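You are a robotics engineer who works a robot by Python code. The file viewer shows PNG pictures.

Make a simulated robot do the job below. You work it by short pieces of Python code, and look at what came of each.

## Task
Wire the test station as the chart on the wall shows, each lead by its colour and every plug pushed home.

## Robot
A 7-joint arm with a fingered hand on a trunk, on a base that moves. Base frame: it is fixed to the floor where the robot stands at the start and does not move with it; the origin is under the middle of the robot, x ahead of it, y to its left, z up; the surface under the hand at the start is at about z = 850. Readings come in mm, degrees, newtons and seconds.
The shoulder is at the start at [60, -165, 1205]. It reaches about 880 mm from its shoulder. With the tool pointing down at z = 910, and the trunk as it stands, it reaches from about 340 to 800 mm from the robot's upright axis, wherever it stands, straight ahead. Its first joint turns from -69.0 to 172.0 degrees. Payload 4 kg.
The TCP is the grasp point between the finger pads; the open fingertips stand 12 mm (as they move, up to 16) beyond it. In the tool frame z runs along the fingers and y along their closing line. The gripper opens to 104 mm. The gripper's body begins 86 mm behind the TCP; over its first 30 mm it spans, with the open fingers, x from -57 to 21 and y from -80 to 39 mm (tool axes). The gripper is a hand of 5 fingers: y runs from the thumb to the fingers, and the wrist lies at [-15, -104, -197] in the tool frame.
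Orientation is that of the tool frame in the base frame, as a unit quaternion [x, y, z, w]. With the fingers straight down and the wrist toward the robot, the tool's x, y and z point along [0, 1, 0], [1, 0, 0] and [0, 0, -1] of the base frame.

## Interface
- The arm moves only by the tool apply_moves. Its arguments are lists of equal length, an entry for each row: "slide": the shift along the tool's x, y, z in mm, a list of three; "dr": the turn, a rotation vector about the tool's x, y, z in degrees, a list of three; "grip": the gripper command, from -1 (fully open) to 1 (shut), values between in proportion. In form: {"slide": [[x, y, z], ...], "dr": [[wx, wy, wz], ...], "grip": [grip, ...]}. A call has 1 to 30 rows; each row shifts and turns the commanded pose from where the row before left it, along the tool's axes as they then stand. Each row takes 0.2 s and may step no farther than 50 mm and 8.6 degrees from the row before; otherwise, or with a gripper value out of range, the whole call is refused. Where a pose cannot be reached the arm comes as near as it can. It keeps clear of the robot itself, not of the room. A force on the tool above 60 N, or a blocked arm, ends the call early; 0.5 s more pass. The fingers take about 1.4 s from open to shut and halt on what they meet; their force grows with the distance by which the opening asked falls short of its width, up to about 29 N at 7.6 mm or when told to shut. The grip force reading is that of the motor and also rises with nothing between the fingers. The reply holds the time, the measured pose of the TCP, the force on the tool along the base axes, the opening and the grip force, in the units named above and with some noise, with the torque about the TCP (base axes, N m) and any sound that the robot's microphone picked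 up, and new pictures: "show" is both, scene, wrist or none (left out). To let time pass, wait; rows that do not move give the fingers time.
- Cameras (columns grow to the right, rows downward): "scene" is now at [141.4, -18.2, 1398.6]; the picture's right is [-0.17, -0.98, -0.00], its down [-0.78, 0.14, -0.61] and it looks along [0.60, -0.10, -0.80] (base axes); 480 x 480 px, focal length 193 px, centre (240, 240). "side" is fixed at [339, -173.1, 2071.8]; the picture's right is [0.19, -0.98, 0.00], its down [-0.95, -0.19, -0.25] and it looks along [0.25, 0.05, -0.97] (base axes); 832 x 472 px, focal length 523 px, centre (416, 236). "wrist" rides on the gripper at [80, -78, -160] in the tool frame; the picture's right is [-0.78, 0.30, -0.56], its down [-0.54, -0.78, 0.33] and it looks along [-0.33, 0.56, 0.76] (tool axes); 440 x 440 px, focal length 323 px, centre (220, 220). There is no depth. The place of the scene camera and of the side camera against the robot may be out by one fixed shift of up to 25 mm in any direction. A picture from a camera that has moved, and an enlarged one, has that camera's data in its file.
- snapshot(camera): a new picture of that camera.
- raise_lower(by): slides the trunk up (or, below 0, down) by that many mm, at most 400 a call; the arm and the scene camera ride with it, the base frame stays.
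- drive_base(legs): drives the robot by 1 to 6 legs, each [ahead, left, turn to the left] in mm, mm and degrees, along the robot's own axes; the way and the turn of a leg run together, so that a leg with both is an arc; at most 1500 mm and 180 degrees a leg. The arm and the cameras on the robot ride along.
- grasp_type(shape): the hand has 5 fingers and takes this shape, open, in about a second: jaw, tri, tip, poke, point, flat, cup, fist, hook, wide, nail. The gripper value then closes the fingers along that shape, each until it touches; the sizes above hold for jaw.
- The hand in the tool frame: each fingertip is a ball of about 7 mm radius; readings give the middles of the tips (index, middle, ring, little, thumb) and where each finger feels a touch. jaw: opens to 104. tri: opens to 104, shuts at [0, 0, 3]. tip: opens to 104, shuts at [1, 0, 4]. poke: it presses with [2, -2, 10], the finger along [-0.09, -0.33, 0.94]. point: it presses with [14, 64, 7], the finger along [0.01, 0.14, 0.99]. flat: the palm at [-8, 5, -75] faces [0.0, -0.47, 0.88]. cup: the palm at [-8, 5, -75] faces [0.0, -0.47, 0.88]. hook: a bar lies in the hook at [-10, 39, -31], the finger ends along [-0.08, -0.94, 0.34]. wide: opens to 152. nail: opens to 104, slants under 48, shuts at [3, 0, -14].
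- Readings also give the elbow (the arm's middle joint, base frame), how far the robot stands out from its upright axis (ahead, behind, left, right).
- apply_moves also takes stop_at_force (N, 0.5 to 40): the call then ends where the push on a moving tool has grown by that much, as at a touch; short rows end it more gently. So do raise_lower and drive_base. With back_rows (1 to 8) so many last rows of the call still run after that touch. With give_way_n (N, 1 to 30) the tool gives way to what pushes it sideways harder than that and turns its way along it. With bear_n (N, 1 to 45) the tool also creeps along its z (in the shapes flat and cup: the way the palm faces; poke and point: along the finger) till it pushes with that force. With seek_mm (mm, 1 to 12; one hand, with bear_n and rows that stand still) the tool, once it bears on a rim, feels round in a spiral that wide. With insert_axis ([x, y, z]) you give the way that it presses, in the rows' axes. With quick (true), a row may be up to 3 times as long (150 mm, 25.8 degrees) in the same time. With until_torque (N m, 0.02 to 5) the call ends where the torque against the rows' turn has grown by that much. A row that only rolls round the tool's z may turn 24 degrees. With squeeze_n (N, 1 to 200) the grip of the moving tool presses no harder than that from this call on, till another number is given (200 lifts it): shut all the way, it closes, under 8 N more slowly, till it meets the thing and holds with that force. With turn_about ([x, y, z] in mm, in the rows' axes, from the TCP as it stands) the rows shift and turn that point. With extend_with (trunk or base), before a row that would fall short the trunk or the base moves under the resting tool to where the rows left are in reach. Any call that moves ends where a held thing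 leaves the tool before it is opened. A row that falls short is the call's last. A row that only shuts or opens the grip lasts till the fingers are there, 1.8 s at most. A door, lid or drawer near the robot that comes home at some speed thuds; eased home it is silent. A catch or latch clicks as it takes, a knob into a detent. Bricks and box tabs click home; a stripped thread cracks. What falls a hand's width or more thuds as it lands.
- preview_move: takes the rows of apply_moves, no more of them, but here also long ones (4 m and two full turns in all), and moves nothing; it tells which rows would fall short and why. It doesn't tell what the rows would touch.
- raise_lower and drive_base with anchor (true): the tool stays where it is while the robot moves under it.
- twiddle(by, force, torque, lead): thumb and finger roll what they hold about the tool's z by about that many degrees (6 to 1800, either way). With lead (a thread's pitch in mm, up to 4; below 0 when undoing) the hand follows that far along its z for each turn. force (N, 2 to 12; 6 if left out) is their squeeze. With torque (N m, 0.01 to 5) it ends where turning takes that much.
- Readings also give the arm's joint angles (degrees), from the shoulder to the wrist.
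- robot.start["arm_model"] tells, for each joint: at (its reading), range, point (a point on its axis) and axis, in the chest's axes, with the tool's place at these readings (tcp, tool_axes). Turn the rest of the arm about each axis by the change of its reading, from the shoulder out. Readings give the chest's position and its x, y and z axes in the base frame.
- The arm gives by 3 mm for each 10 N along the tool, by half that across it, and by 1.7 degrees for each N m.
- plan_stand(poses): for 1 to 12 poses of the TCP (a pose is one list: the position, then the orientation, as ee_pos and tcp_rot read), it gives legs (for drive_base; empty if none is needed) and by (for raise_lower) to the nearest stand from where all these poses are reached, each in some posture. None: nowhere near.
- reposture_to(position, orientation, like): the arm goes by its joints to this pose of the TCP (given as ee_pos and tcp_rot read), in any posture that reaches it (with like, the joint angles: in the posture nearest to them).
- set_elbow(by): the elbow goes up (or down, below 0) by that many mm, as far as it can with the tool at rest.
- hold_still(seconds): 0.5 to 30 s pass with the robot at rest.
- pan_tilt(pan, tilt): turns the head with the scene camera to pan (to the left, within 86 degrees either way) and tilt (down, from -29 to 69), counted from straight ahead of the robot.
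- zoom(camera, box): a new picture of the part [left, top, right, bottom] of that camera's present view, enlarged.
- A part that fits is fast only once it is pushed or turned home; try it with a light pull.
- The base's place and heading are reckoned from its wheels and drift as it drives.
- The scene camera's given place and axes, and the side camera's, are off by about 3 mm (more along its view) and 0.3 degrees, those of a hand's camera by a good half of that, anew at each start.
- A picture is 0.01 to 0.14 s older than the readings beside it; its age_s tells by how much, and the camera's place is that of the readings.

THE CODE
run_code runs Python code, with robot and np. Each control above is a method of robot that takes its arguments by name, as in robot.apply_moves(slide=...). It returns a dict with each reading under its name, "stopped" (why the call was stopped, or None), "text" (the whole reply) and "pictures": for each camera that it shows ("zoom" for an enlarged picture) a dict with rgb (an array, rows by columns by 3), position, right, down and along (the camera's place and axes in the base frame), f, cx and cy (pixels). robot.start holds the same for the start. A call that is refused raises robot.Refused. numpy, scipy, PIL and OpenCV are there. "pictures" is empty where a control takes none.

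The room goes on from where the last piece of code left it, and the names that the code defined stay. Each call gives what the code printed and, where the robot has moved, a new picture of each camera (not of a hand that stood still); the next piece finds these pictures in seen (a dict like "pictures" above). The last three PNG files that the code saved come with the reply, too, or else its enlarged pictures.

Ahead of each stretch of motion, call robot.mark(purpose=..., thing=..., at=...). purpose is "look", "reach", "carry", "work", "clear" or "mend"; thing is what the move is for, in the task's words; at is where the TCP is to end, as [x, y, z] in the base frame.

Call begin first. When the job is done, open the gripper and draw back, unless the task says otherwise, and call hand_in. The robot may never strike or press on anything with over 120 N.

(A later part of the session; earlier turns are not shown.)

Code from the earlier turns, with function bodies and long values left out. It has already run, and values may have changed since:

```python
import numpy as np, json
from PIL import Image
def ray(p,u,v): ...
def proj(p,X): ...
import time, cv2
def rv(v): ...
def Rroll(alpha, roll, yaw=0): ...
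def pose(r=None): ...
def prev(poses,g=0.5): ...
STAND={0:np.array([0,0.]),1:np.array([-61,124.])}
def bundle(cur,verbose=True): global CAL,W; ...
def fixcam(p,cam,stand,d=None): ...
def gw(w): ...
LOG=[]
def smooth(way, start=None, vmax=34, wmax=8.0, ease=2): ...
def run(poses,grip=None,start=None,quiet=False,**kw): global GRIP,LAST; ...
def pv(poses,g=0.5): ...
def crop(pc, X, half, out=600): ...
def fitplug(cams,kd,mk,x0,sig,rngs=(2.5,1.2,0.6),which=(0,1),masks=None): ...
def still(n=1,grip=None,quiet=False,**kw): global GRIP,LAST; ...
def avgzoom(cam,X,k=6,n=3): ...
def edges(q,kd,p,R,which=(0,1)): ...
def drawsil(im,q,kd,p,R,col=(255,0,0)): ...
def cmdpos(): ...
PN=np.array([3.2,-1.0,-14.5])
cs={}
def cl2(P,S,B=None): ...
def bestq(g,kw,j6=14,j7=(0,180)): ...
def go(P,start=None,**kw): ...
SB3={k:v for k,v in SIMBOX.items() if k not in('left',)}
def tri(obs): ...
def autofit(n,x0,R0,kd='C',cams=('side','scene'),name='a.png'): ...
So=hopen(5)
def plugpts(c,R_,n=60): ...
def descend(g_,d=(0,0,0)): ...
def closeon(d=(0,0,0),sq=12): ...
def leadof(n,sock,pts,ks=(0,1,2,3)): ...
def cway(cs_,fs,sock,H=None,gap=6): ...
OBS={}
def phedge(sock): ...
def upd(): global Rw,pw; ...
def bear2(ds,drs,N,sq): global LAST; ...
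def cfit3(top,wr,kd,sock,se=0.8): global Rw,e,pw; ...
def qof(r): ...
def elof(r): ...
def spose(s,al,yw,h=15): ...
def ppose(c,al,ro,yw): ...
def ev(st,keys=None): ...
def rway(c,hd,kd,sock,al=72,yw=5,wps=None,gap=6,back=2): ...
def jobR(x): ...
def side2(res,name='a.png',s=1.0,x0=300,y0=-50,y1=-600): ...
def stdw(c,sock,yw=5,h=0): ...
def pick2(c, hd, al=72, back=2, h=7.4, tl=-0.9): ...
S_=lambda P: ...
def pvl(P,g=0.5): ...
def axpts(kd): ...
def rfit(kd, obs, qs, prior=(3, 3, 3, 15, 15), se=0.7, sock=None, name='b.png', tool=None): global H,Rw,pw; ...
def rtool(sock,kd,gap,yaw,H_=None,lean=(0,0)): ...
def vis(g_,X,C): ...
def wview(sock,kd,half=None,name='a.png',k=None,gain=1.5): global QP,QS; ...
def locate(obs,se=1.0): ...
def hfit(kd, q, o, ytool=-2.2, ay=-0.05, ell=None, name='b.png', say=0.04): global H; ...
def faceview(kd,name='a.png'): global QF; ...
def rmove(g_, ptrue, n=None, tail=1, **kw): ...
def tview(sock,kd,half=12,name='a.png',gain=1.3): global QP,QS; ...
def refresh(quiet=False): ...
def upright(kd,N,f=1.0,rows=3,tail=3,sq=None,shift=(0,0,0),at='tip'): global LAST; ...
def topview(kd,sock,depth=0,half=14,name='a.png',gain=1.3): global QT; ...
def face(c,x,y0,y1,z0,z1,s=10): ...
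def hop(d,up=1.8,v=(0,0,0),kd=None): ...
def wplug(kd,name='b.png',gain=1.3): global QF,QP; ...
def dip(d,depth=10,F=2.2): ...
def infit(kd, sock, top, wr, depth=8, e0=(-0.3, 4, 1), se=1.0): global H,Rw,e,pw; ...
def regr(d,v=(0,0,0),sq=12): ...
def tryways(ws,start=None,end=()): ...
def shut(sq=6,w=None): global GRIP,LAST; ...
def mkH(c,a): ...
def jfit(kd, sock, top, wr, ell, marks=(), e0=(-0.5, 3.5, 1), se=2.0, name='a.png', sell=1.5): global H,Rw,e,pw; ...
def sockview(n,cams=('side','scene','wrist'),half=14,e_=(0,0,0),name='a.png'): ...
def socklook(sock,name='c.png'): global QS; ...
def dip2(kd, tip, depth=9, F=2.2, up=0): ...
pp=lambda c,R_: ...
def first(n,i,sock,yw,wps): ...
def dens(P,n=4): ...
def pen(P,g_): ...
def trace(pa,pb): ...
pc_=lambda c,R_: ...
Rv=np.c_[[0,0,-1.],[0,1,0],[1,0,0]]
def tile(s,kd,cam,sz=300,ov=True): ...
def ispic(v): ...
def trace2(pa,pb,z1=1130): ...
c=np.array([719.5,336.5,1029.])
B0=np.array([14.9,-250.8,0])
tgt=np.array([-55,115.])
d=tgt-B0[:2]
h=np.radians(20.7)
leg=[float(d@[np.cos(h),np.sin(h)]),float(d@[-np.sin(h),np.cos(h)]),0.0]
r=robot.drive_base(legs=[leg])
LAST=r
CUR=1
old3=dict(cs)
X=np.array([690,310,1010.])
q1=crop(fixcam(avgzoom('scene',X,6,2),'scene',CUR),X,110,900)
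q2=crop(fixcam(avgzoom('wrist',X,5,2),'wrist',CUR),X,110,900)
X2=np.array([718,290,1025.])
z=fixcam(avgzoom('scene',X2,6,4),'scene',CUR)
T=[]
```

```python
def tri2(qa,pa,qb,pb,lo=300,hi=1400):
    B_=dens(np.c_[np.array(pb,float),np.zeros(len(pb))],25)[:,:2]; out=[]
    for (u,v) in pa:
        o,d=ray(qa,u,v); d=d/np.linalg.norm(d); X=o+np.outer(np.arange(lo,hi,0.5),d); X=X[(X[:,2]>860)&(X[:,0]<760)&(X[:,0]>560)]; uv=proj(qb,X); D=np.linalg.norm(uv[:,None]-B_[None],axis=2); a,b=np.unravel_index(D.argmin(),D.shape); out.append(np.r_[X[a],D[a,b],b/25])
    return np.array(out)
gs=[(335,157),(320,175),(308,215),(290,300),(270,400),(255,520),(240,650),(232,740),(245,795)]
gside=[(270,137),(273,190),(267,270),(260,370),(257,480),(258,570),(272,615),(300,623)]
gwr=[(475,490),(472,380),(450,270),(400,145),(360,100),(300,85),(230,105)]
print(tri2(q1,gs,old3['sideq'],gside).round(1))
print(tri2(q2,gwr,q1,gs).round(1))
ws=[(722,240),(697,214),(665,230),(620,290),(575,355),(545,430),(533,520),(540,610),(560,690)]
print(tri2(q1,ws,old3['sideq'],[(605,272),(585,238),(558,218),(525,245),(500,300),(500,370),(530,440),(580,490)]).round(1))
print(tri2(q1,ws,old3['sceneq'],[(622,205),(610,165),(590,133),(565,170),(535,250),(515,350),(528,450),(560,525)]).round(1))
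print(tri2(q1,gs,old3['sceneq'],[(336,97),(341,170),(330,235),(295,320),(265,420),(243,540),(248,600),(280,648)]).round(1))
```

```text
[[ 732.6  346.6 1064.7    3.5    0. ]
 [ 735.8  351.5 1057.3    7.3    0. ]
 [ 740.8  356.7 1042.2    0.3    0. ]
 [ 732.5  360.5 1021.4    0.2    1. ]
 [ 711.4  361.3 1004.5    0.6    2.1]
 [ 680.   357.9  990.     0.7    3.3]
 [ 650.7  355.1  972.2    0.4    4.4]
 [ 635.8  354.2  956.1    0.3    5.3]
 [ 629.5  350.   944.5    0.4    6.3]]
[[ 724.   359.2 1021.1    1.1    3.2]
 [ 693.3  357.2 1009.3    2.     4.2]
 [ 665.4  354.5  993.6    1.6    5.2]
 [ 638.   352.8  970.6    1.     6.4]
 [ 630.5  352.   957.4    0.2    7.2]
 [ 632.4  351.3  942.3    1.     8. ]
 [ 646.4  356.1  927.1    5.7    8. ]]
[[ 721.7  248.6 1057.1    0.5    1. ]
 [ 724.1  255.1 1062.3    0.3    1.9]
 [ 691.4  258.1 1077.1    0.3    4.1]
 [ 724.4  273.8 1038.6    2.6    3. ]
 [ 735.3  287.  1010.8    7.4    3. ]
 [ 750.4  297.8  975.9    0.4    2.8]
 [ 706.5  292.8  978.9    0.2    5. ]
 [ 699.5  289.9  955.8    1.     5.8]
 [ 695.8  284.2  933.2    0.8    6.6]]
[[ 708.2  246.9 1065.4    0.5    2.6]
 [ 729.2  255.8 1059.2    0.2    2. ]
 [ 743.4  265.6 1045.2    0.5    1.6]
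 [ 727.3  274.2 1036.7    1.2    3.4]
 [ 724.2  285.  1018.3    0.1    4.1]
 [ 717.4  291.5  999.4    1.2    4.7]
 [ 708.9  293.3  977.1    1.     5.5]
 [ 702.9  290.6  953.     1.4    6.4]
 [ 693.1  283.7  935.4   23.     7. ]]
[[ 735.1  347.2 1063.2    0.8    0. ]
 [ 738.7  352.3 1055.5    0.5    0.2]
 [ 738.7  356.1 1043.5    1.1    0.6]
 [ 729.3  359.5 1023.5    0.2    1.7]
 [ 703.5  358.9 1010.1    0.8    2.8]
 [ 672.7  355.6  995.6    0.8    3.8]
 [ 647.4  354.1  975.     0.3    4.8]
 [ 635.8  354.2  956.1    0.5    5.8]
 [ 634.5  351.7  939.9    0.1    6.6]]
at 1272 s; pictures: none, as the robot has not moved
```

```python
pu=tri2(q2,[(385,860),(340,760),(318,640),(305,530),(270,440),(230,380),(160,348),(90,357),(45,385)],old3['sideq'],[(885,250),(860,300),(835,400),(815,520),(790,640),(770,710),(790,733),(890,715)],lo=200)
print(pu.round(1))
OBS.clear()
OBS['green']=dens(np.array([(719,339,1047),(724,341,1059),(734,347,1064),(738,352,1056),(739,356,1043),(731,360,1023),(720,360,1018.5),(693,357,1008),(665,354,993),(638,353,968),(630,351,945)],float),8)
OBS['white']=dens(np.array([(719,246,1047),(721,249,1058),(727,256,1061),(733,266,1048),(727,274,1037),(724,285,1018),(717,291,999),(708,293,977),(700,290,954)],float),8)
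OBS['purple']=dens(pu[pu[:,3]<4,:3],8)
SB3['lwall']=(np.array([0,440.,0]),np.array([900,600,2500.]))
c=np.array([719.3,335.5,1032.])
for al,yw in ((15,8),(20,8),(20,12),(25,10),(25,5)):
    R=Rroll(al,-90,yw); g1=pp(c+[0,2.5,0],R)
    P=[pp(c+[0,2.5,0]+np.array([-np.cos(np.radians(yw)),-np.sin(np.radians(yw)),0.15])*s,R) for s in np.linspace(70,0,15)]
    print(al,yw,cl2(P,So,SB3),bestq(g1,dict(base=(-61.3,123.8,20.2),dz=65),j7=(-180,180))[:2])
```

```text
[[ 717.1  178.3 1027.4    0.8    1.4]
 [ 700.4  182.  1010.7    0.8    2.2]
 [ 675.5  182.7  997.2    0.3    3. ]
 [ 653.1  183.8  986.6    1.2    3.7]
 [ 626.9  165.5  974.4    0.7    6.5]
 [ 631.4  190.8  961.6    0.2    4.9]
 [ 630.6  191.1  946.2    0.2    5.6]
 [ 634.7  184.2  934.4    0.4    6.3]
 [ 654.7  202.5  925.2    1.4    4.3]]
15 8 {'ph1': (8.6, 14, [3, -19, -14]), 'ph2': (13.3, 14, [2, -44, -18]), 'green': (1.6, 14, [-9, 3, -30]), 'white': (5.0, 14, [2, -44, -18])} (np.float64(28.839217268250678), [46, 12, -29, 63, -135, 24, 83])
20 8 {'ph1': (8.5, 14, [3, -19, -14]), 'ph2': (13.5, 14, [2, -44, -18]), 'green': (0.3, 14, [-9, 3, -30]), 'white': (5.1, 14, [2, -44, -18])} (np.float64(29.60568038269605), [52, 18, -43, 63, -134, 24, 100])
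20 12 {'ph1': (8.5, 14, [3, -19, -14]), 'ph2': (13.7, 13, [2, -44, -18]), 'green': (0.4, 14, [-9, 3, -30]), 'white': (5.1, 14, [2, -44, -18])} (np.float64(46.36704621351625), [60, 24, -61, 61, -118, 16, 99])
25 10 {'ph1': (8.5, 14, [3, -19, -14]), 'ph2': (13.8, 14, [2, -44, -18]), 'green': (-0.9, 14, [-9, 3, -30]), 'white': (5.2, 14, [2, -44, -18])} (np.float64(43.459317748482505), [66, 26, -70, 61, -121, 17, 114])
25 5 {'ph1': (8.5, 14, [3, -19, -14]), 'ph2': (13.7, 14, [2, -44, -18]), 'green': (-1.0, 14, [-9, 3, -30]), 'white': (5.6, 14, [2, -44, -18])} (np.float64(24.89977588789182), [57, 21, -52, 62, -139, 26, 117])
at 1272 s; pictures: none, as the robot has not moved
```

```python
c=np.array([720,331.5,1032.]); R=Rroll(16,-90,9); Rg=R
way=[pp(np.array([545,120,1040.]),Rroll(19,-90,20)),pp(c+[-115,-40,10],Rroll(17,-90,13)),pp(c+[-45,-7,4],R)]
P=smooth(way); print(len(P),cl2([(p+[0,6,0],R_) for p,R_ in P],So,SB3),pv(P+[pp(c,R),pp(c-[0,0,6],R)]))
n=len(P); G=list(np.interp(np.arange(n),[0,n*0.6],[-1,gw(24)]))
robot.mark(purpose='reach',thing='green plug in Phone 1',at=pp(c,R)[0].round().tolist())
r=go(P,grip=G)
print(LAST['text'])
```

```text
20 {} every row is in reach
t 1279.5 p [688.1, 327.5, 1033.4] F [0.2, 0.2, 0.3] T [-0.01, 0.03, -0.01] w 24.2 ff 0.1 q [74, 36, -93, 80, -13, -19, 17] el [376, -81, 1190]
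   > joints allow a turn about the tool's z of: [40.0, -40.0]
   tips [2.4, 20.6, -13.5] [2.4, -19.3, -14.7]
   err [-1.38 -0.31 -1.68] [ 0.09  0.31 -0.01]
clock: 1279.5
ee_pos: [688.1, 327.5, 1033.4]
tcp_rot: [-0.062, 0.798, 0.048, 0.598]
ft_force: [0.2, 0.2, 0.3]
ft_torque: [-0.01, 0.03, -0.01]
gripper_width: 24.2
finger_force: 0.1
shape: nail
fingertips: [[2.4, 20.6, -13.5], [-9.4, -3.8, -47.1], [-25.3, -6.7, -54.3], [-37.5, -7.8, -61.8], [2.4, -19.3, -14.7]]
joint angles: [74.1, 35.5, -93.2, 79.9, -13.4, -18.9, 17.0]
elbow: [375.8, -80.9, 1189.9]
joints allow a turn about the tool's z of: [40.0, -40.0]
trunk travel left (down, up): [-765.0, 145.0]
robot x, y, heading: [-61.3, 124.1, 20.2]
stands out: [773.0, 240.0, 240.0, 418.0]
chest position: [-55.1, 124.7, 1268.9]
chest axes: [[0.937, 0.3493, -0.0034], [-0.3493, 0.937, 0.0022], [0.0039, -0.0009, 1.0]]
head pan, tilt: [-10.0, 52.6]
at 1279 s; pictures: scene, wrist, side
```

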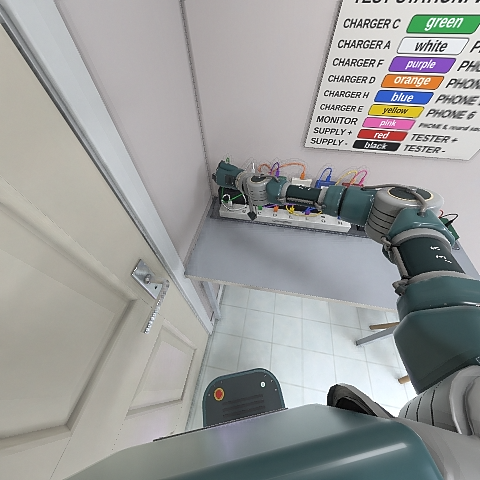

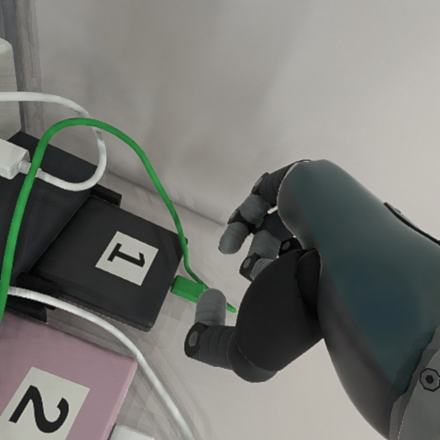

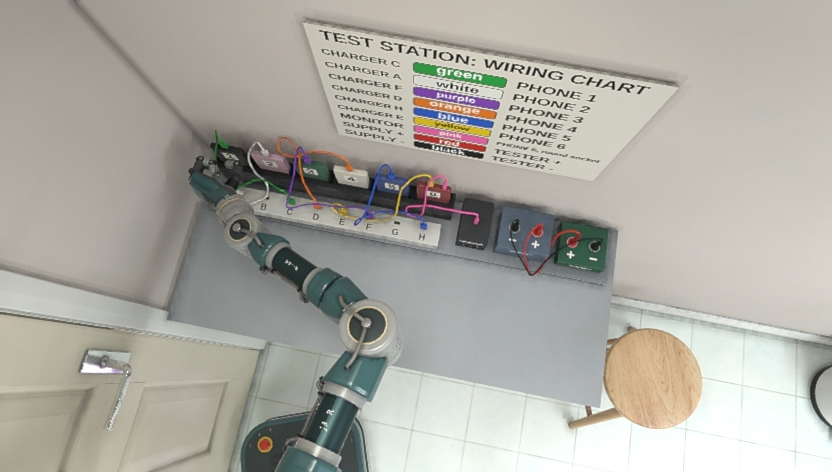

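```python
refresh()
cw=np.array([719.,337.4,1027.])
zw=fixcam(avgzoom('wrist',cw,4,2),'wrist',CUR); zs=fixcam(avgzoom('side',cw+[-15,0,0],6,2),'side',CUR)
qw=crop(zw,cw,32,900); qs=crop(zs,cw+[-20,0,0],60,900)
im=cv2.convertScaleAbs(qw['rgb'],alpha=1.6); drawsil(im,qw,'C',W['P1']+[0,0,11.7],Rv)
im2=cv2.convertScaleAbs(qs['rgb'],alpha=1.3); drawsil(im2,qs,'C',W['P1']+[0,0,11.7],Rv)
def toW(X): 
    o=CAL['odo'][CUR]; c3=np.r_[STAND[CUR],0]; return (np.array(X)-c3)@rv([0,0,np.radians(o[2])]).T+c3+[o[0],o[1],0]
p,R=pose(); T=toW(np.array(LAST['fingertips'])@R.T+p); print(T.round(1), toW(p+R@PN).round(1))
for q_,i_ in ((qw,im),(qs,im2)):
    for t in T[[0,4]]:
        u=proj(q_,t); rad=7*q_['f']/np.linalg.norm(t-q_['position']); cv2.circle(i_,tuple(map(int,u)),int(rad),(0,255,255),1)
Image.fromarray(np.hstack([im,im2])).save('b.png')
```

```text
pose moved [ 1.3 -0.4 -0.7] [-0.05 -0.03  0.09]
[[ 671.7  351.8 1034.2]
 [ 647.1  323.  1054.9]
 [ 645.1  319.7 1072.2]
 [ 641.6  318.  1086. ]
 [ 677.   312.2 1034.5]] [ 674.   330.3 1033.7]
at 1279 s; pictures: b.png
```

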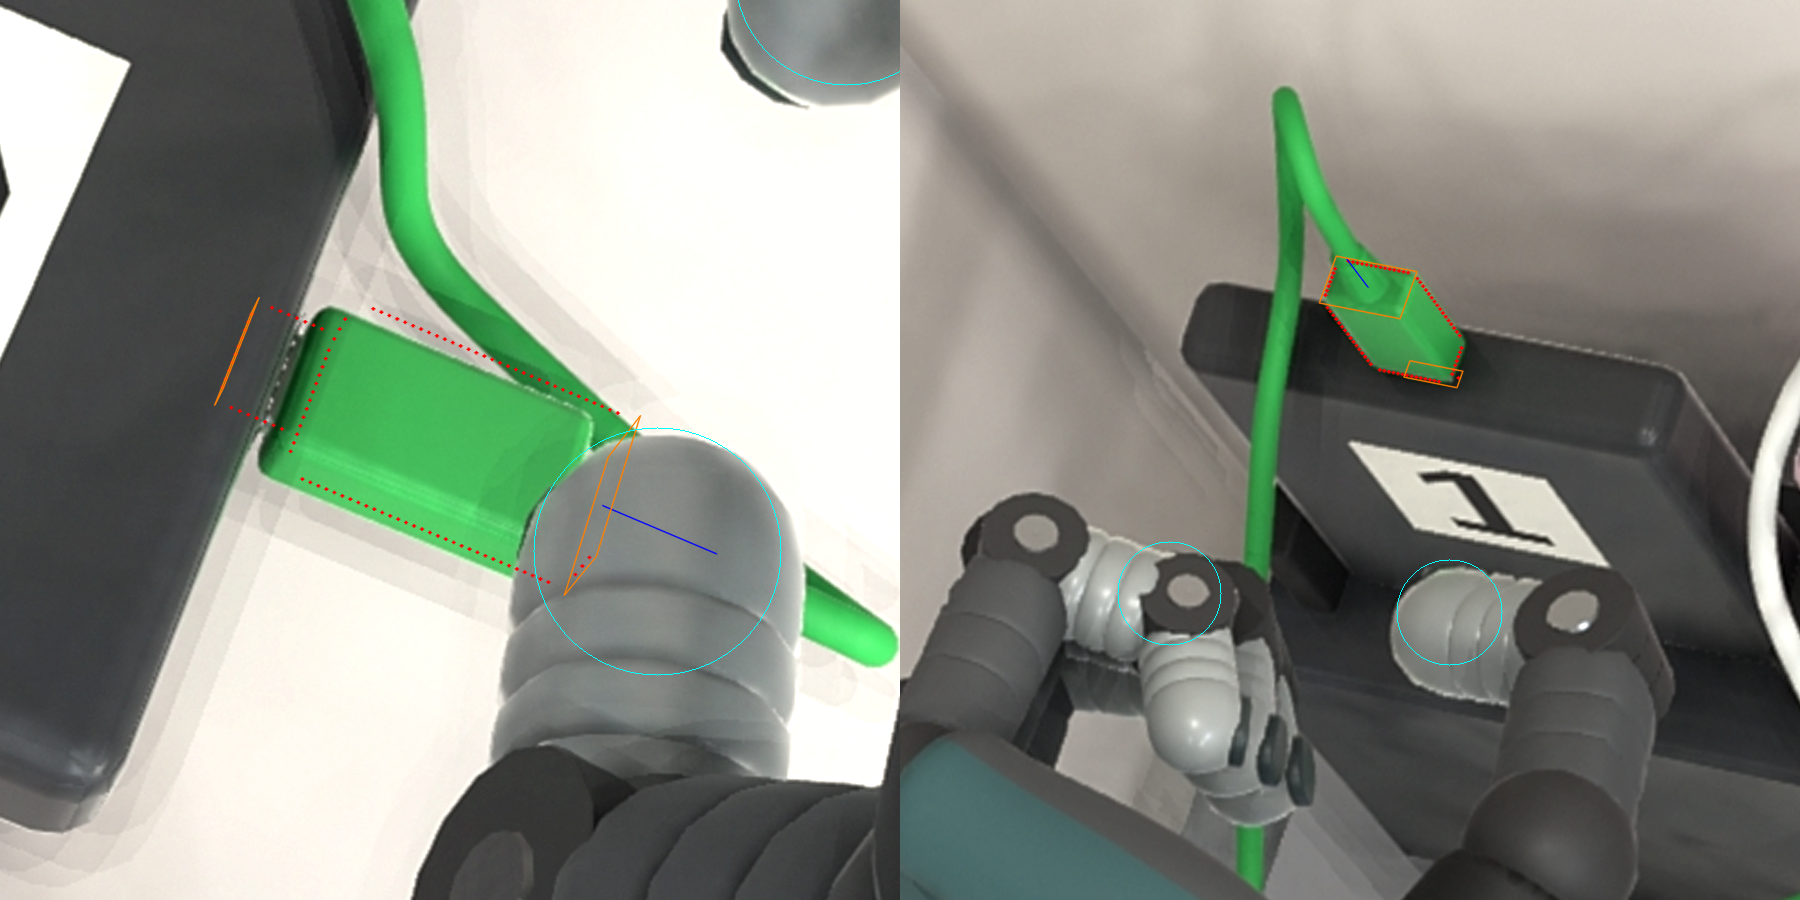

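```python
c0=W['P1']+[0,0,11.9]
mk=lambda x:(np.array(x[:3]),Rv)
thumb=T[4]
def msk(q,uv,X):
    u=proj(q,thumb); rad=9.5*q['f']/np.linalg.norm(thumb-q['position']); return np.linalg.norm(uv-u,axis=1)>rad
xw,sc,Qs=fitplug([zw],'C',mk,c0+[0,0,-2.3],np.array([1.5,1.5,1.5]),which=(0,),masks=msk); print(xw.round(2),sc)
xs,sc,_=fitplug([zs],'C',mk,c0,np.array([1.5,1.5,0.1]),rngs=(1.2,0.6),which=(0,)); print(xs.round(2),sc)
im=cv2.convertScaleAbs(qw['rgb'],alpha=1.4); drawsil(im,qw,'C',xw,Rv)
# phone corner check
for X_ in ([712,300,1015.8],[712,374,1015.8]): pass
Image.fromarray(im).save('b.png')
d=xw-xs; al_=(xs-zw['position']); al_/=np.linalg.norm(al_); print('wrist-fit minus side-fit',d.round(2),'view dir',al_.round(2),'perp',(d-(d@al_)*al_).round(2))
print(cmdpos()-pose()[0])
```

```text
[ 720.11  337.74 1025.76] 0.935064935064935
[ 717.87  337.3  1027.71] 0.8533333333333334
wrist-fit minus side-fit [ 2.24  0.45 -1.95] view dir [0.86 0.5  0.12] perp [ 0.59 -0.51 -2.17]
[ 0.01 -0.35  1.27]
at 1279 s; pictures: scene, wrist, side, b.png
```

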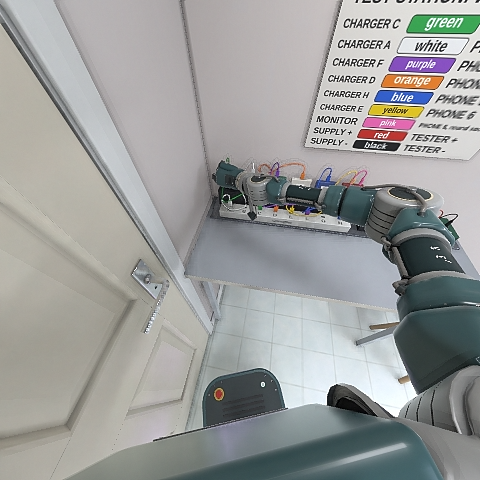

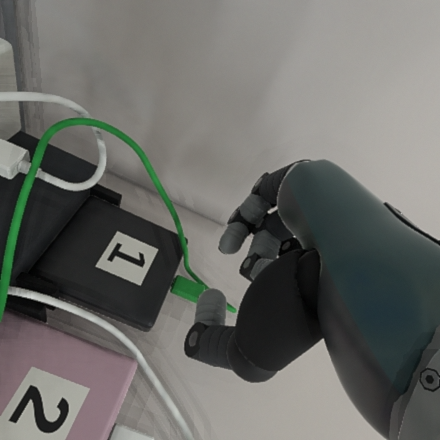

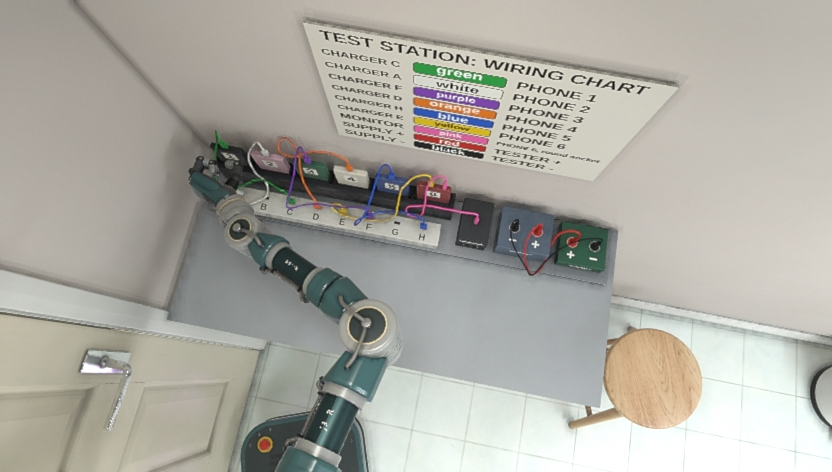

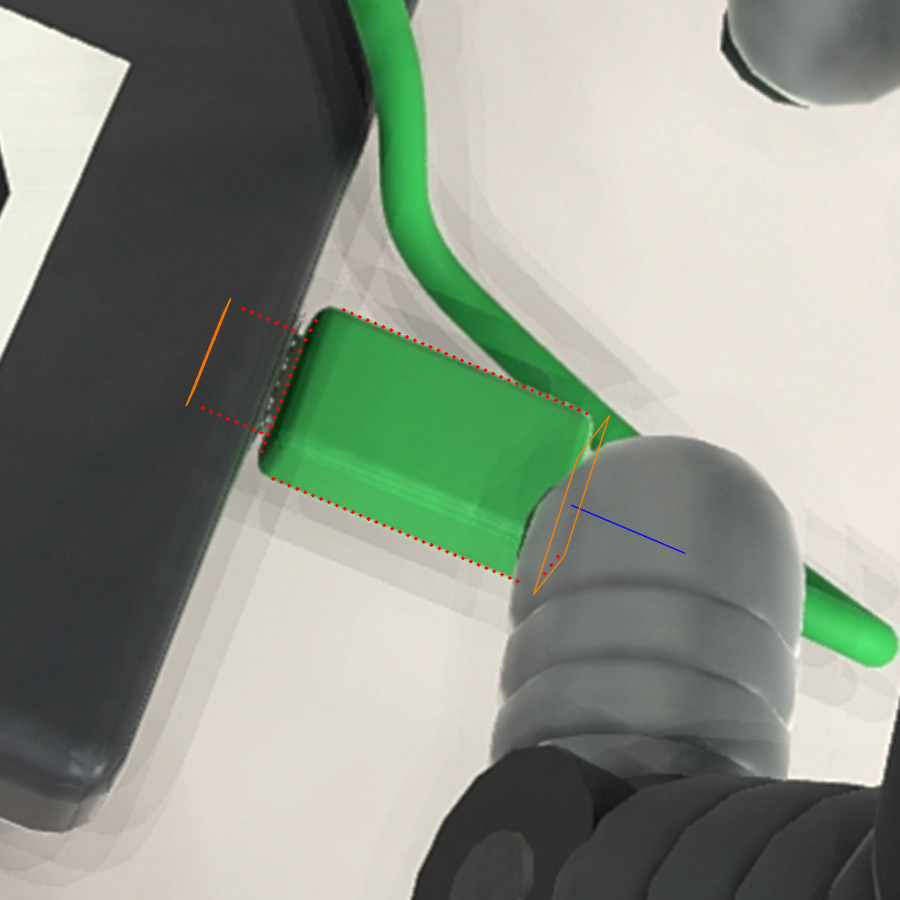

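```python
p,R=pose(); d=np.array([45.3,6.9,-2.7])
P=[(p+d*f,R) for f in (0.15,0.4,0.65,0.85,0.96,1,1)]
r=go(P,start=(p,R))
refresh()
zw=fixcam(avgzoom('wrist',cw,3.5,2),'wrist',CUR); zs=fixcam(avgzoom('side',cw,6,2),'side',CUR)
qw=crop(zw,cw,32,900); qs=crop(zs,cw+[-5,0,0],45,900)
im=cv2.convertScaleAbs(qw['rgb'],alpha=1.4); drawsil(im,qw,'C',xw,Rv)
im2=cv2.convertScaleAbs(qs['rgb'],alpha=1.3); drawsil(im2,qs,'C',xs,Rv)
p,R=pose(); T=toW(np.array(LAST['fingertips'])@R.T+p); print(T.round(1), toW(p+R@PN).round(1))
for q_,i_ in ((qw,im),(qs,im2)):
    for t in T[[0,4]]:
        u=proj(q_,t); rad=7*q_['f']/np.linalg.norm(t-q_['position']); cv2.circle(i_,tuple(map(int,u)),int(rad),(0,255,255),1)
Image.fromarray(np.hstack([im,im2])).save('b.png')
```

```text
t 1281.1 p [734.2, 334.3, 1030.5] F [0.1, 0.5, -1.3] T [0.03, -0.03, -0.01] w 24.2 ff 0.0 q [74, 30, -90, 66, -14, -10, 17] el [382, -49, 1181]
   > joints allow a turn about the tool's z of: [70.0, -30.0]
   tips [2.1, 20.3, -12.9] [2.4, -19.3, -14.7]
   err [-0.51  0.26  0.53] [0.07 0.12 0.08]
pose moved [0.1 1.1 0.6] [-0.06 -0.15 -0.03]
[[ 717.2  360.  1032.7]
 [ 691.9  331.4 1053.2]
 [ 690.   328.1 1070.5]
 [ 686.4  326.3 1084.3]
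 [ 721.9  320.6 1032.8]] [ 718.9  338.7 1032. ]
at 1281 s; pictures: scene, wrist, side, b.png
```

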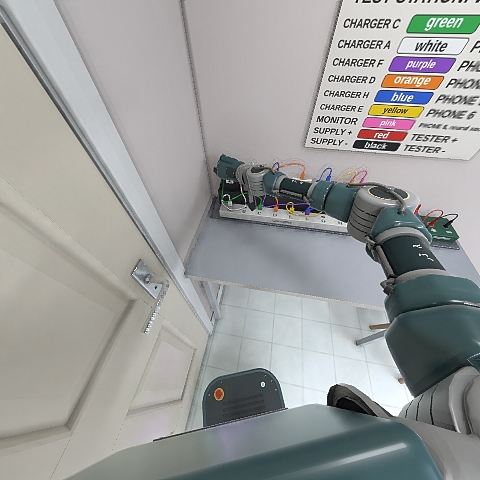

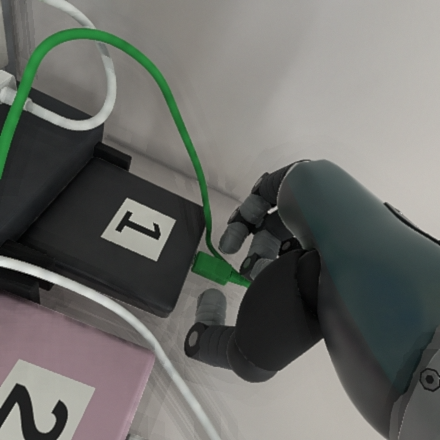

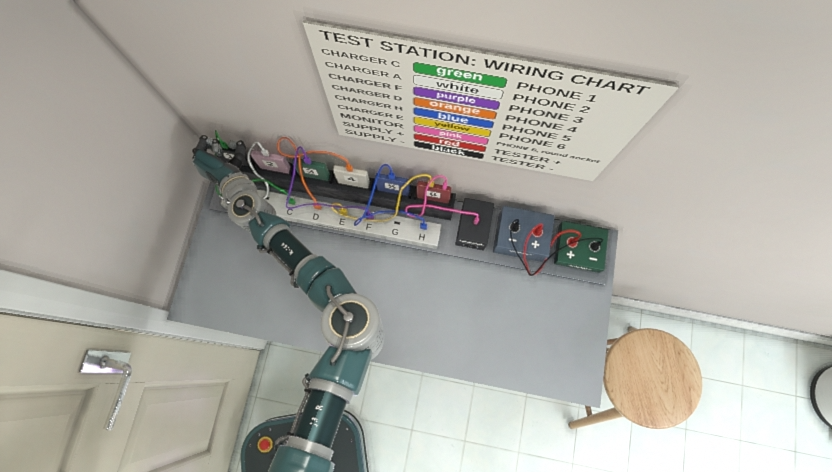

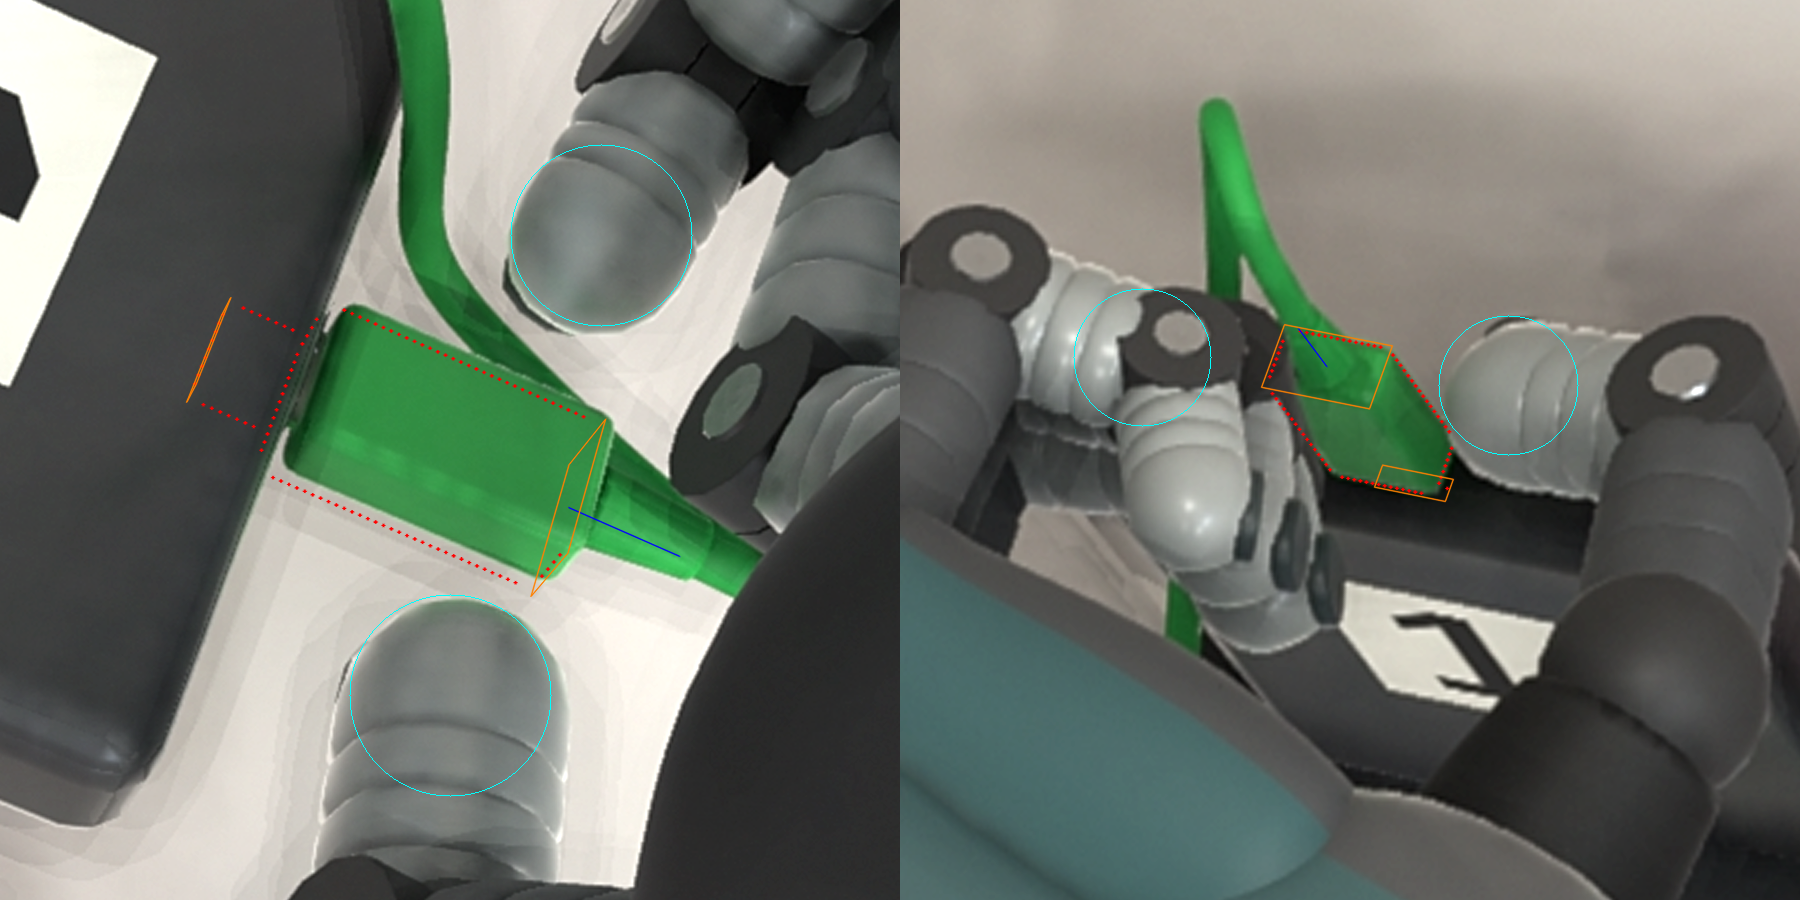

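```python
robot.mark(purpose='work',thing='press the green plug home in Phone 1',at=(pose()[0]-[0,0,1]).round().tolist())
r=still(1,grip=1,squeeze_n=18); print(r['text'])
if 8<r['gripper_width']<14:
    r=bear2([[0,0,0]]*8,[[0,0,0]]*8,13,18); print(r['text'])
refresh()
zw=fixcam(avgzoom('wrist',cw,3.5,2),'wrist',CUR); qw2=crop(zw,cw,32,900)
Image.fromarray(np.hstack([cv2.convertScaleAbs(qw['rgb'],alpha=1.5),cv2.convertScaleAbs(qw2['rgb'],alpha=1.5)])).save('b.png')
```

```text
t 1283.2 p [734.5, 334.0, 1030.4] F [-0.3, 2.0, 0.4] T [0.03, 0.01, -0.01] w 6.3 ff 17.7 q [73, 30, -90, 66, -15, -10, 17] el [381, -50, 1182]
   > mean force: [0.07, 0.6, 0.11]
   > touch: [[4.2, 6.0, -14.0], -, -, -, [2.9, -7.1, -14.5]]
   > joints allow a turn about the tool's z of: [70.0, -30.0]
   tips [2.4, 9.1, -13.8] [3.0, -11.6, -15.9]
clock: 1283.2
ee_pos: [734.5, 334.0, 1030.4]
tcp_rot: [-0.063, 0.797, 0.05, 0.598]
ft_force: [-0.3, 2.0, 0.4]
mean force: [0.07, 0.6, 0.11]
ft_torque: [0.03, 0.01, -0.01]
gripper_width: 6.3
finger_force: 17.7
shape: nail
fingertips: [[2.4, 9.1, -13.8], [-9.0, -3.4, -55.9], [-25.9, -7.0, -63.3], [-36.6, -7.4, -69.0], [3.0, -11.6, -15.9]]
touch: [[4.2, 6.0, -14.0], -, -, -, [2.9, -7.1, -14.5]]
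joint angles: [73.4, 30.0, -90.4, 65.7, -14.6, -10.0, 17.1]
elbow: [381.4, -49.5, 1181.8]
joints allow a turn about the tool's z of: [70.0, -30.0]
trunk travel left (down, up): [-765.0, 145.0]
robot x, y, heading: [-61.3, 124.1, 20.3]
stands out: [818.0, 240.0, 240.0, 387.0]
chest position: [-55.2, 125.2, 1268.9]
chest axes: [[0.9369, 0.3495, -0.0034], [-0.3495, 0.9369, 0.0018], [0.0038, -0.0005, 1.0]]
head pan, tilt: [-10.0, 52.6]
pose moved [0.1 1.1 0.6] [-0.13  0.01 -0.08]
at 1283 s; pictures: scene, wrist, side, b.png
```

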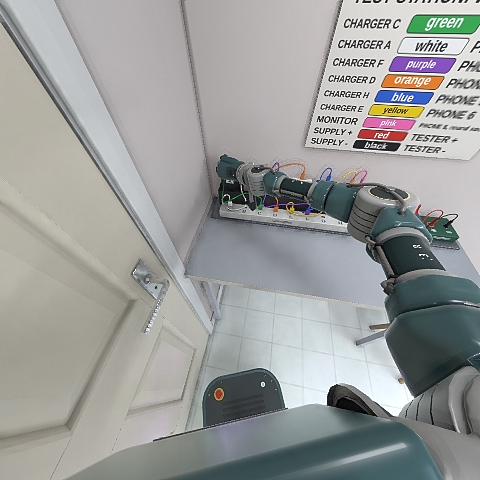

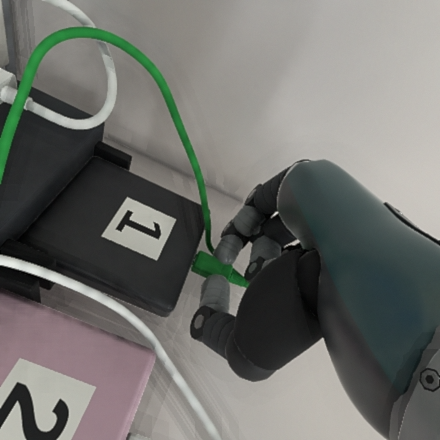

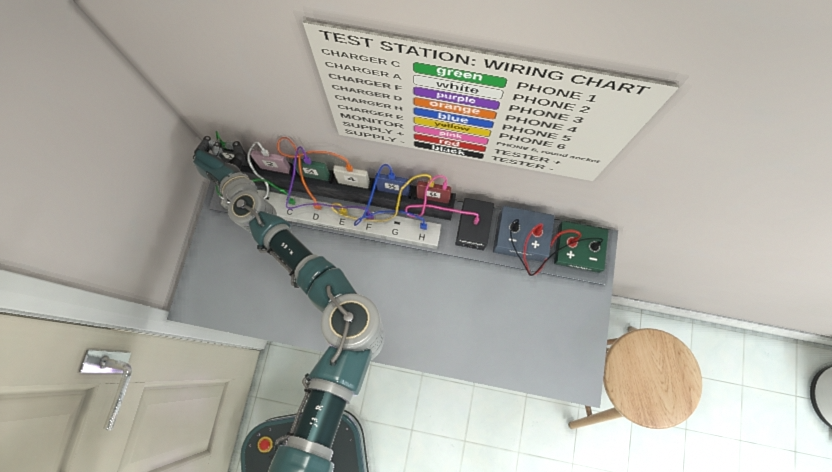

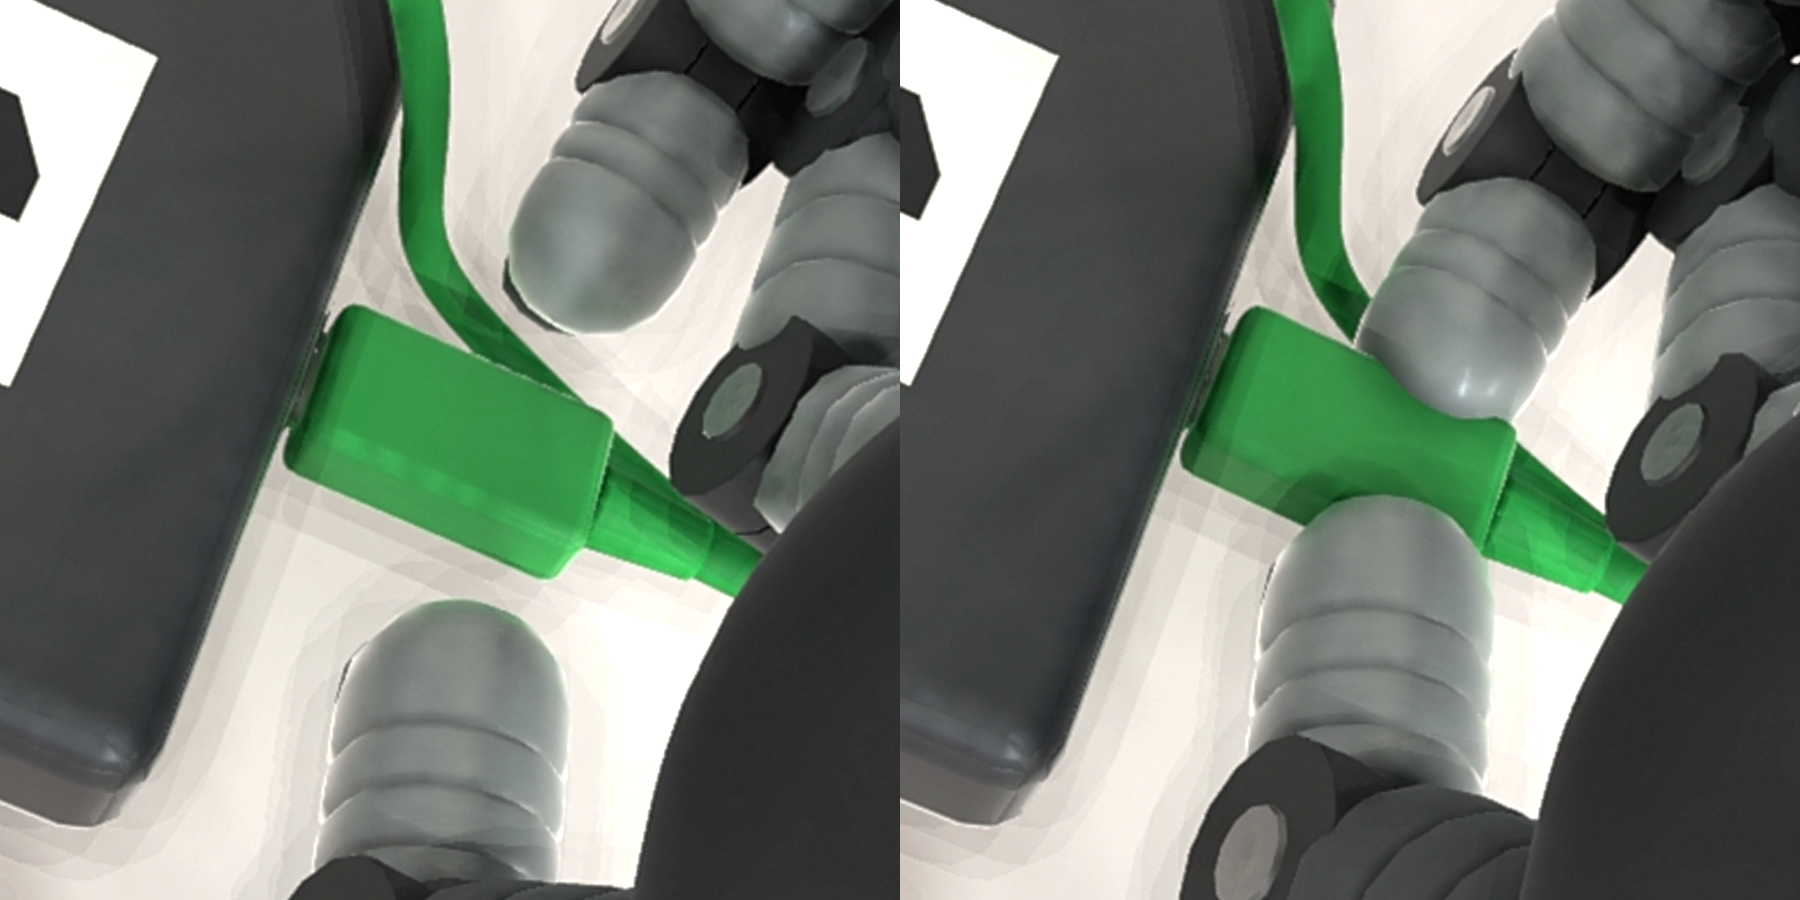

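```python
r=bear2([[0,0,0]]*8,[[0,0,0]]*8,13,18); print(r['text'])
refresh()
zw=fixcam(avgzoom('wrist',cw,3.5,2),'wrist',CUR); qw3=crop(zw,cw,32,900)
Image.fromarray(np.hstack([cv2.convertScaleAbs(qw2['rgb'],alpha=1.5),cv2.convertScaleAbs(qw3['rgb'],alpha=1.5)])).save('b.png')
```

```text
t 1284.9 p [734.4, 333.9, 1026.6] F [-0.7, 1.6, 11.8] T [0.05, 0.15, -0.01] w 6.4 ff 18.0 q [72, 29, -88, 64, -16, -9, 17] el [380, -45, 1174]
   > mean force: [-0.49, 2.2, 9.82]
   > touch: [[4.3, 6.4, -13.8], -, -, -, [0.6, -7.2, -15.7]]
   > joints allow a turn about the tool's z of: [70.0, -30.0]
   tips [2.9, 10.4, -13.5] [0.6, -12.0, -15.9]
went 4.41303883460364
clock: 1284.9
ee_pos: [734.4, 333.9, 1026.6]
tcp_rot: [-0.06, 0.797, 0.05, 0.599]
ft_force: [-0.7, 1.6, 11.8]
mean force: [-0.49, 2.2, 9.82]
ft_torque: [0.05, 0.15, -0.01]
gripper_width: 6.4
finger_force: 18.0
shape: nail
fingertips: [[2.9, 10.4, -13.5], [-9.7, -2.2, -59.4], [-25.3, -4.7, -65.8], [-36.7, -5.9, -70.5], [0.6, -12.0, -15.9]]
touch: [[4.3, 6.4, -13.8], -, -, -, [0.6, -7.2, -15.7]]
joint angles: [71.9, 29.2, -88.5, 64.3, -15.9, -9.3, 16.8]
elbow: [380.1, -45.4, 1174.4]
joints allow a turn about the tool's z of: [70.0, -30.0]
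trunk travel left (down, up): [-765.0, 145.0]
robot x, y, heading: [-61.3, 124.1, 20.2]
stands out: [819.0, 240.0, 240.0, 383.0]
chest position: [-58.6, 124.7, 1269.0]
chest axes: [[0.937, 0.3493, -0.0013], [-0.3493, 0.937, 0.0015], [0.0017, -0.001, 1.0]]
head pan, tilt: [-10.0, 52.6]
pose moved [0.5 1.5 0.4] [-0.1  -0.11 -0.  ]
at 1285 s; pictures: scene, wrist, side, b.png
```

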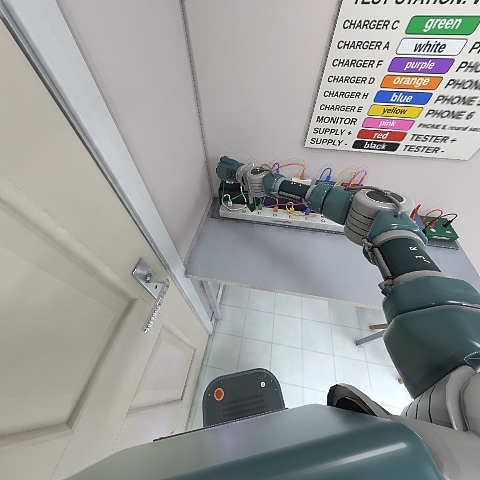

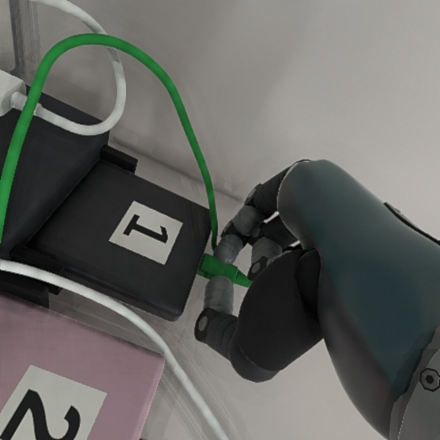

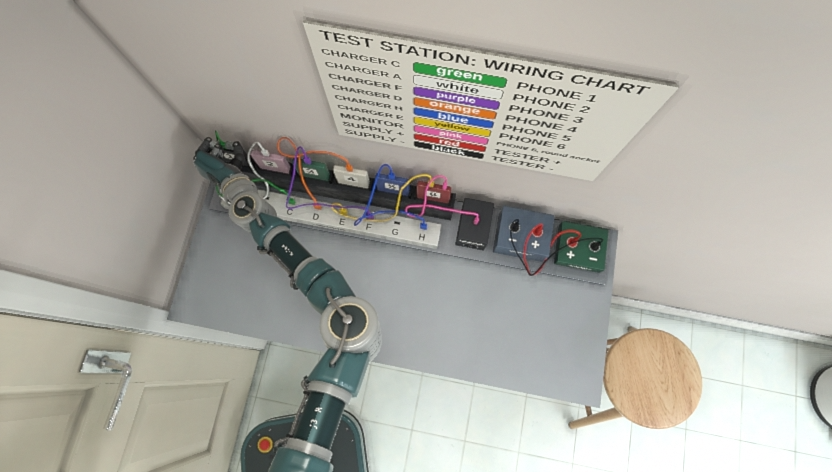

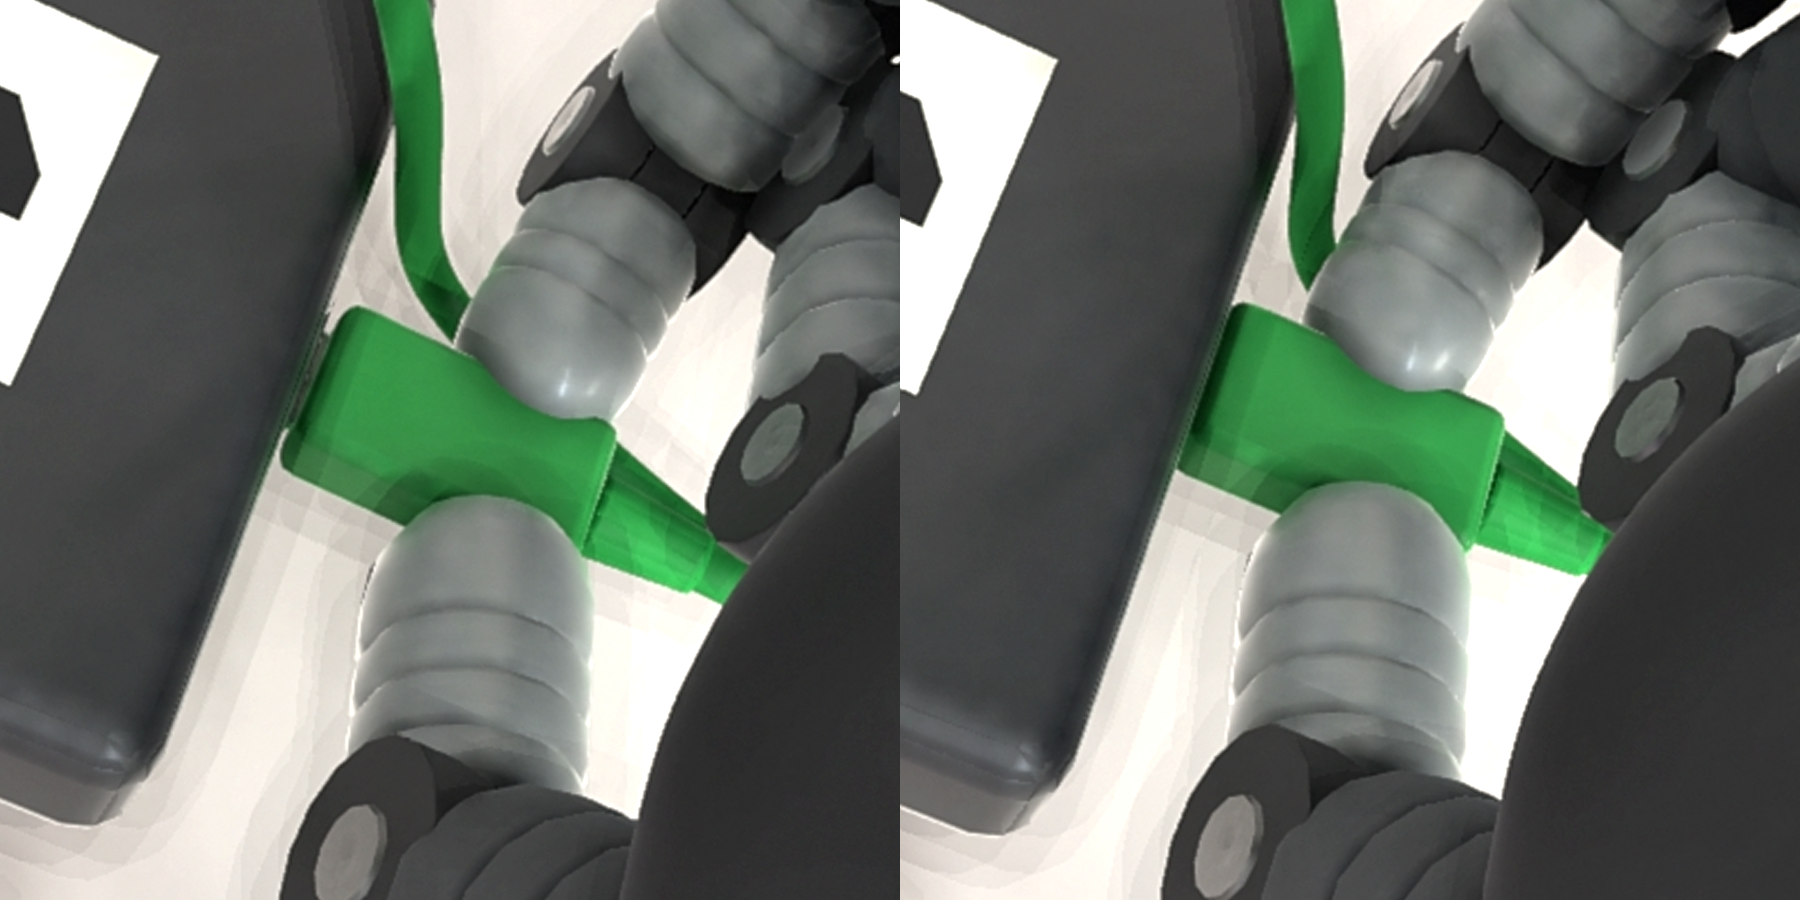

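```python
p,R=pose(); pc=cmdpos(); print(pc-p)
robot.mark(purpose='clear',thing='green plug in Phone 1',at=[600,270,1050])
r=run([(pc+np.array([0,0,1.8])*f,R) for f in (0.6,1)],start=(pc,R),quiet=True); print('eased',r['ft_force'],r['ee_pos'])
r=still(1,grip=gw(25)); print(r['text'])
refresh()
zw=fixcam(avgzoom('wrist',cw,3.5,2),'wrist',CUR); qw4=crop(zw,cw,32,900)
Image.fromarray(np.hstack([cv2.convertScaleAbs(qw['rgb'],alpha=1.5),cv2.convertScaleAbs(qw4['rgb'],alpha=1.5)])).save('b.png')
```

```text
[ 0.43 -1.88 -8.51]
eased [-1.0, 3.0, 10.4] [734.5, 333.8, 1026.9]
t 1288.4 p [735.3, 335.9, 1029.4] F [-0.2, -0.3, -0.4] T [0.0, -0.01, 0.01] w 26.1 ff 0.0 q [73, 30, -89, 65, -15, -10, 17] el [379, -49, 1180]
   > mean force: [0.0, 0.16, 0.91]
   > joints allow a turn about the tool's z of: [70.0, -30.0]
   tips [2.0, 20.6, -13.9] [1.2, -21.4, -14.8]
clock: 1288.4
ee_pos: [735.3, 335.9, 1029.4]
tcp_rot: [-0.06, 0.798, 0.051, 0.598]
ft_force: [-0.2, -0.3, -0.4]
mean force: [0.0, 0.16, 0.91]
ft_torque: [0.0, -0.01, 0.01]
gripper_width: 26.1
finger_force: 0.0
shape: nail
fingertips: [[2.0, 20.6, -13.9], [-9.0, -3.8, -47.3], [-24.9, -6.3, -58.0], [-36.1, -8.4, -62.8], [1.2, -21.4, -14.8]]
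joint angles: [72.7, 29.6, -89.4, 65.3, -14.9, -9.9, 16.8]
elbow: [379.3, -48.6, 1180.4]
joints allow a turn about the tool's z of: [70.0, -30.0]
trunk travel left (down, up): [-764.0, 146.0]
robot x, y, heading: [-61.3, 124.1, 20.2]
stands out: [820.0, 240.0, 240.0, 386.0]
chest position: [-54.9, 124.3, 1268.9]
chest axes: [[0.937, 0.3493, -0.0034], [-0.3493, 0.937, 0.0022], [0.004, -0.0009, 1.0]]
head pan, tilt: [-10.0, 52.6]
pose moved [ 0.2 -0.2 -0.8] [-0.13 -0.11 -0.12]
at 1288 s; pictures: scene, wrist, side, b.png
```

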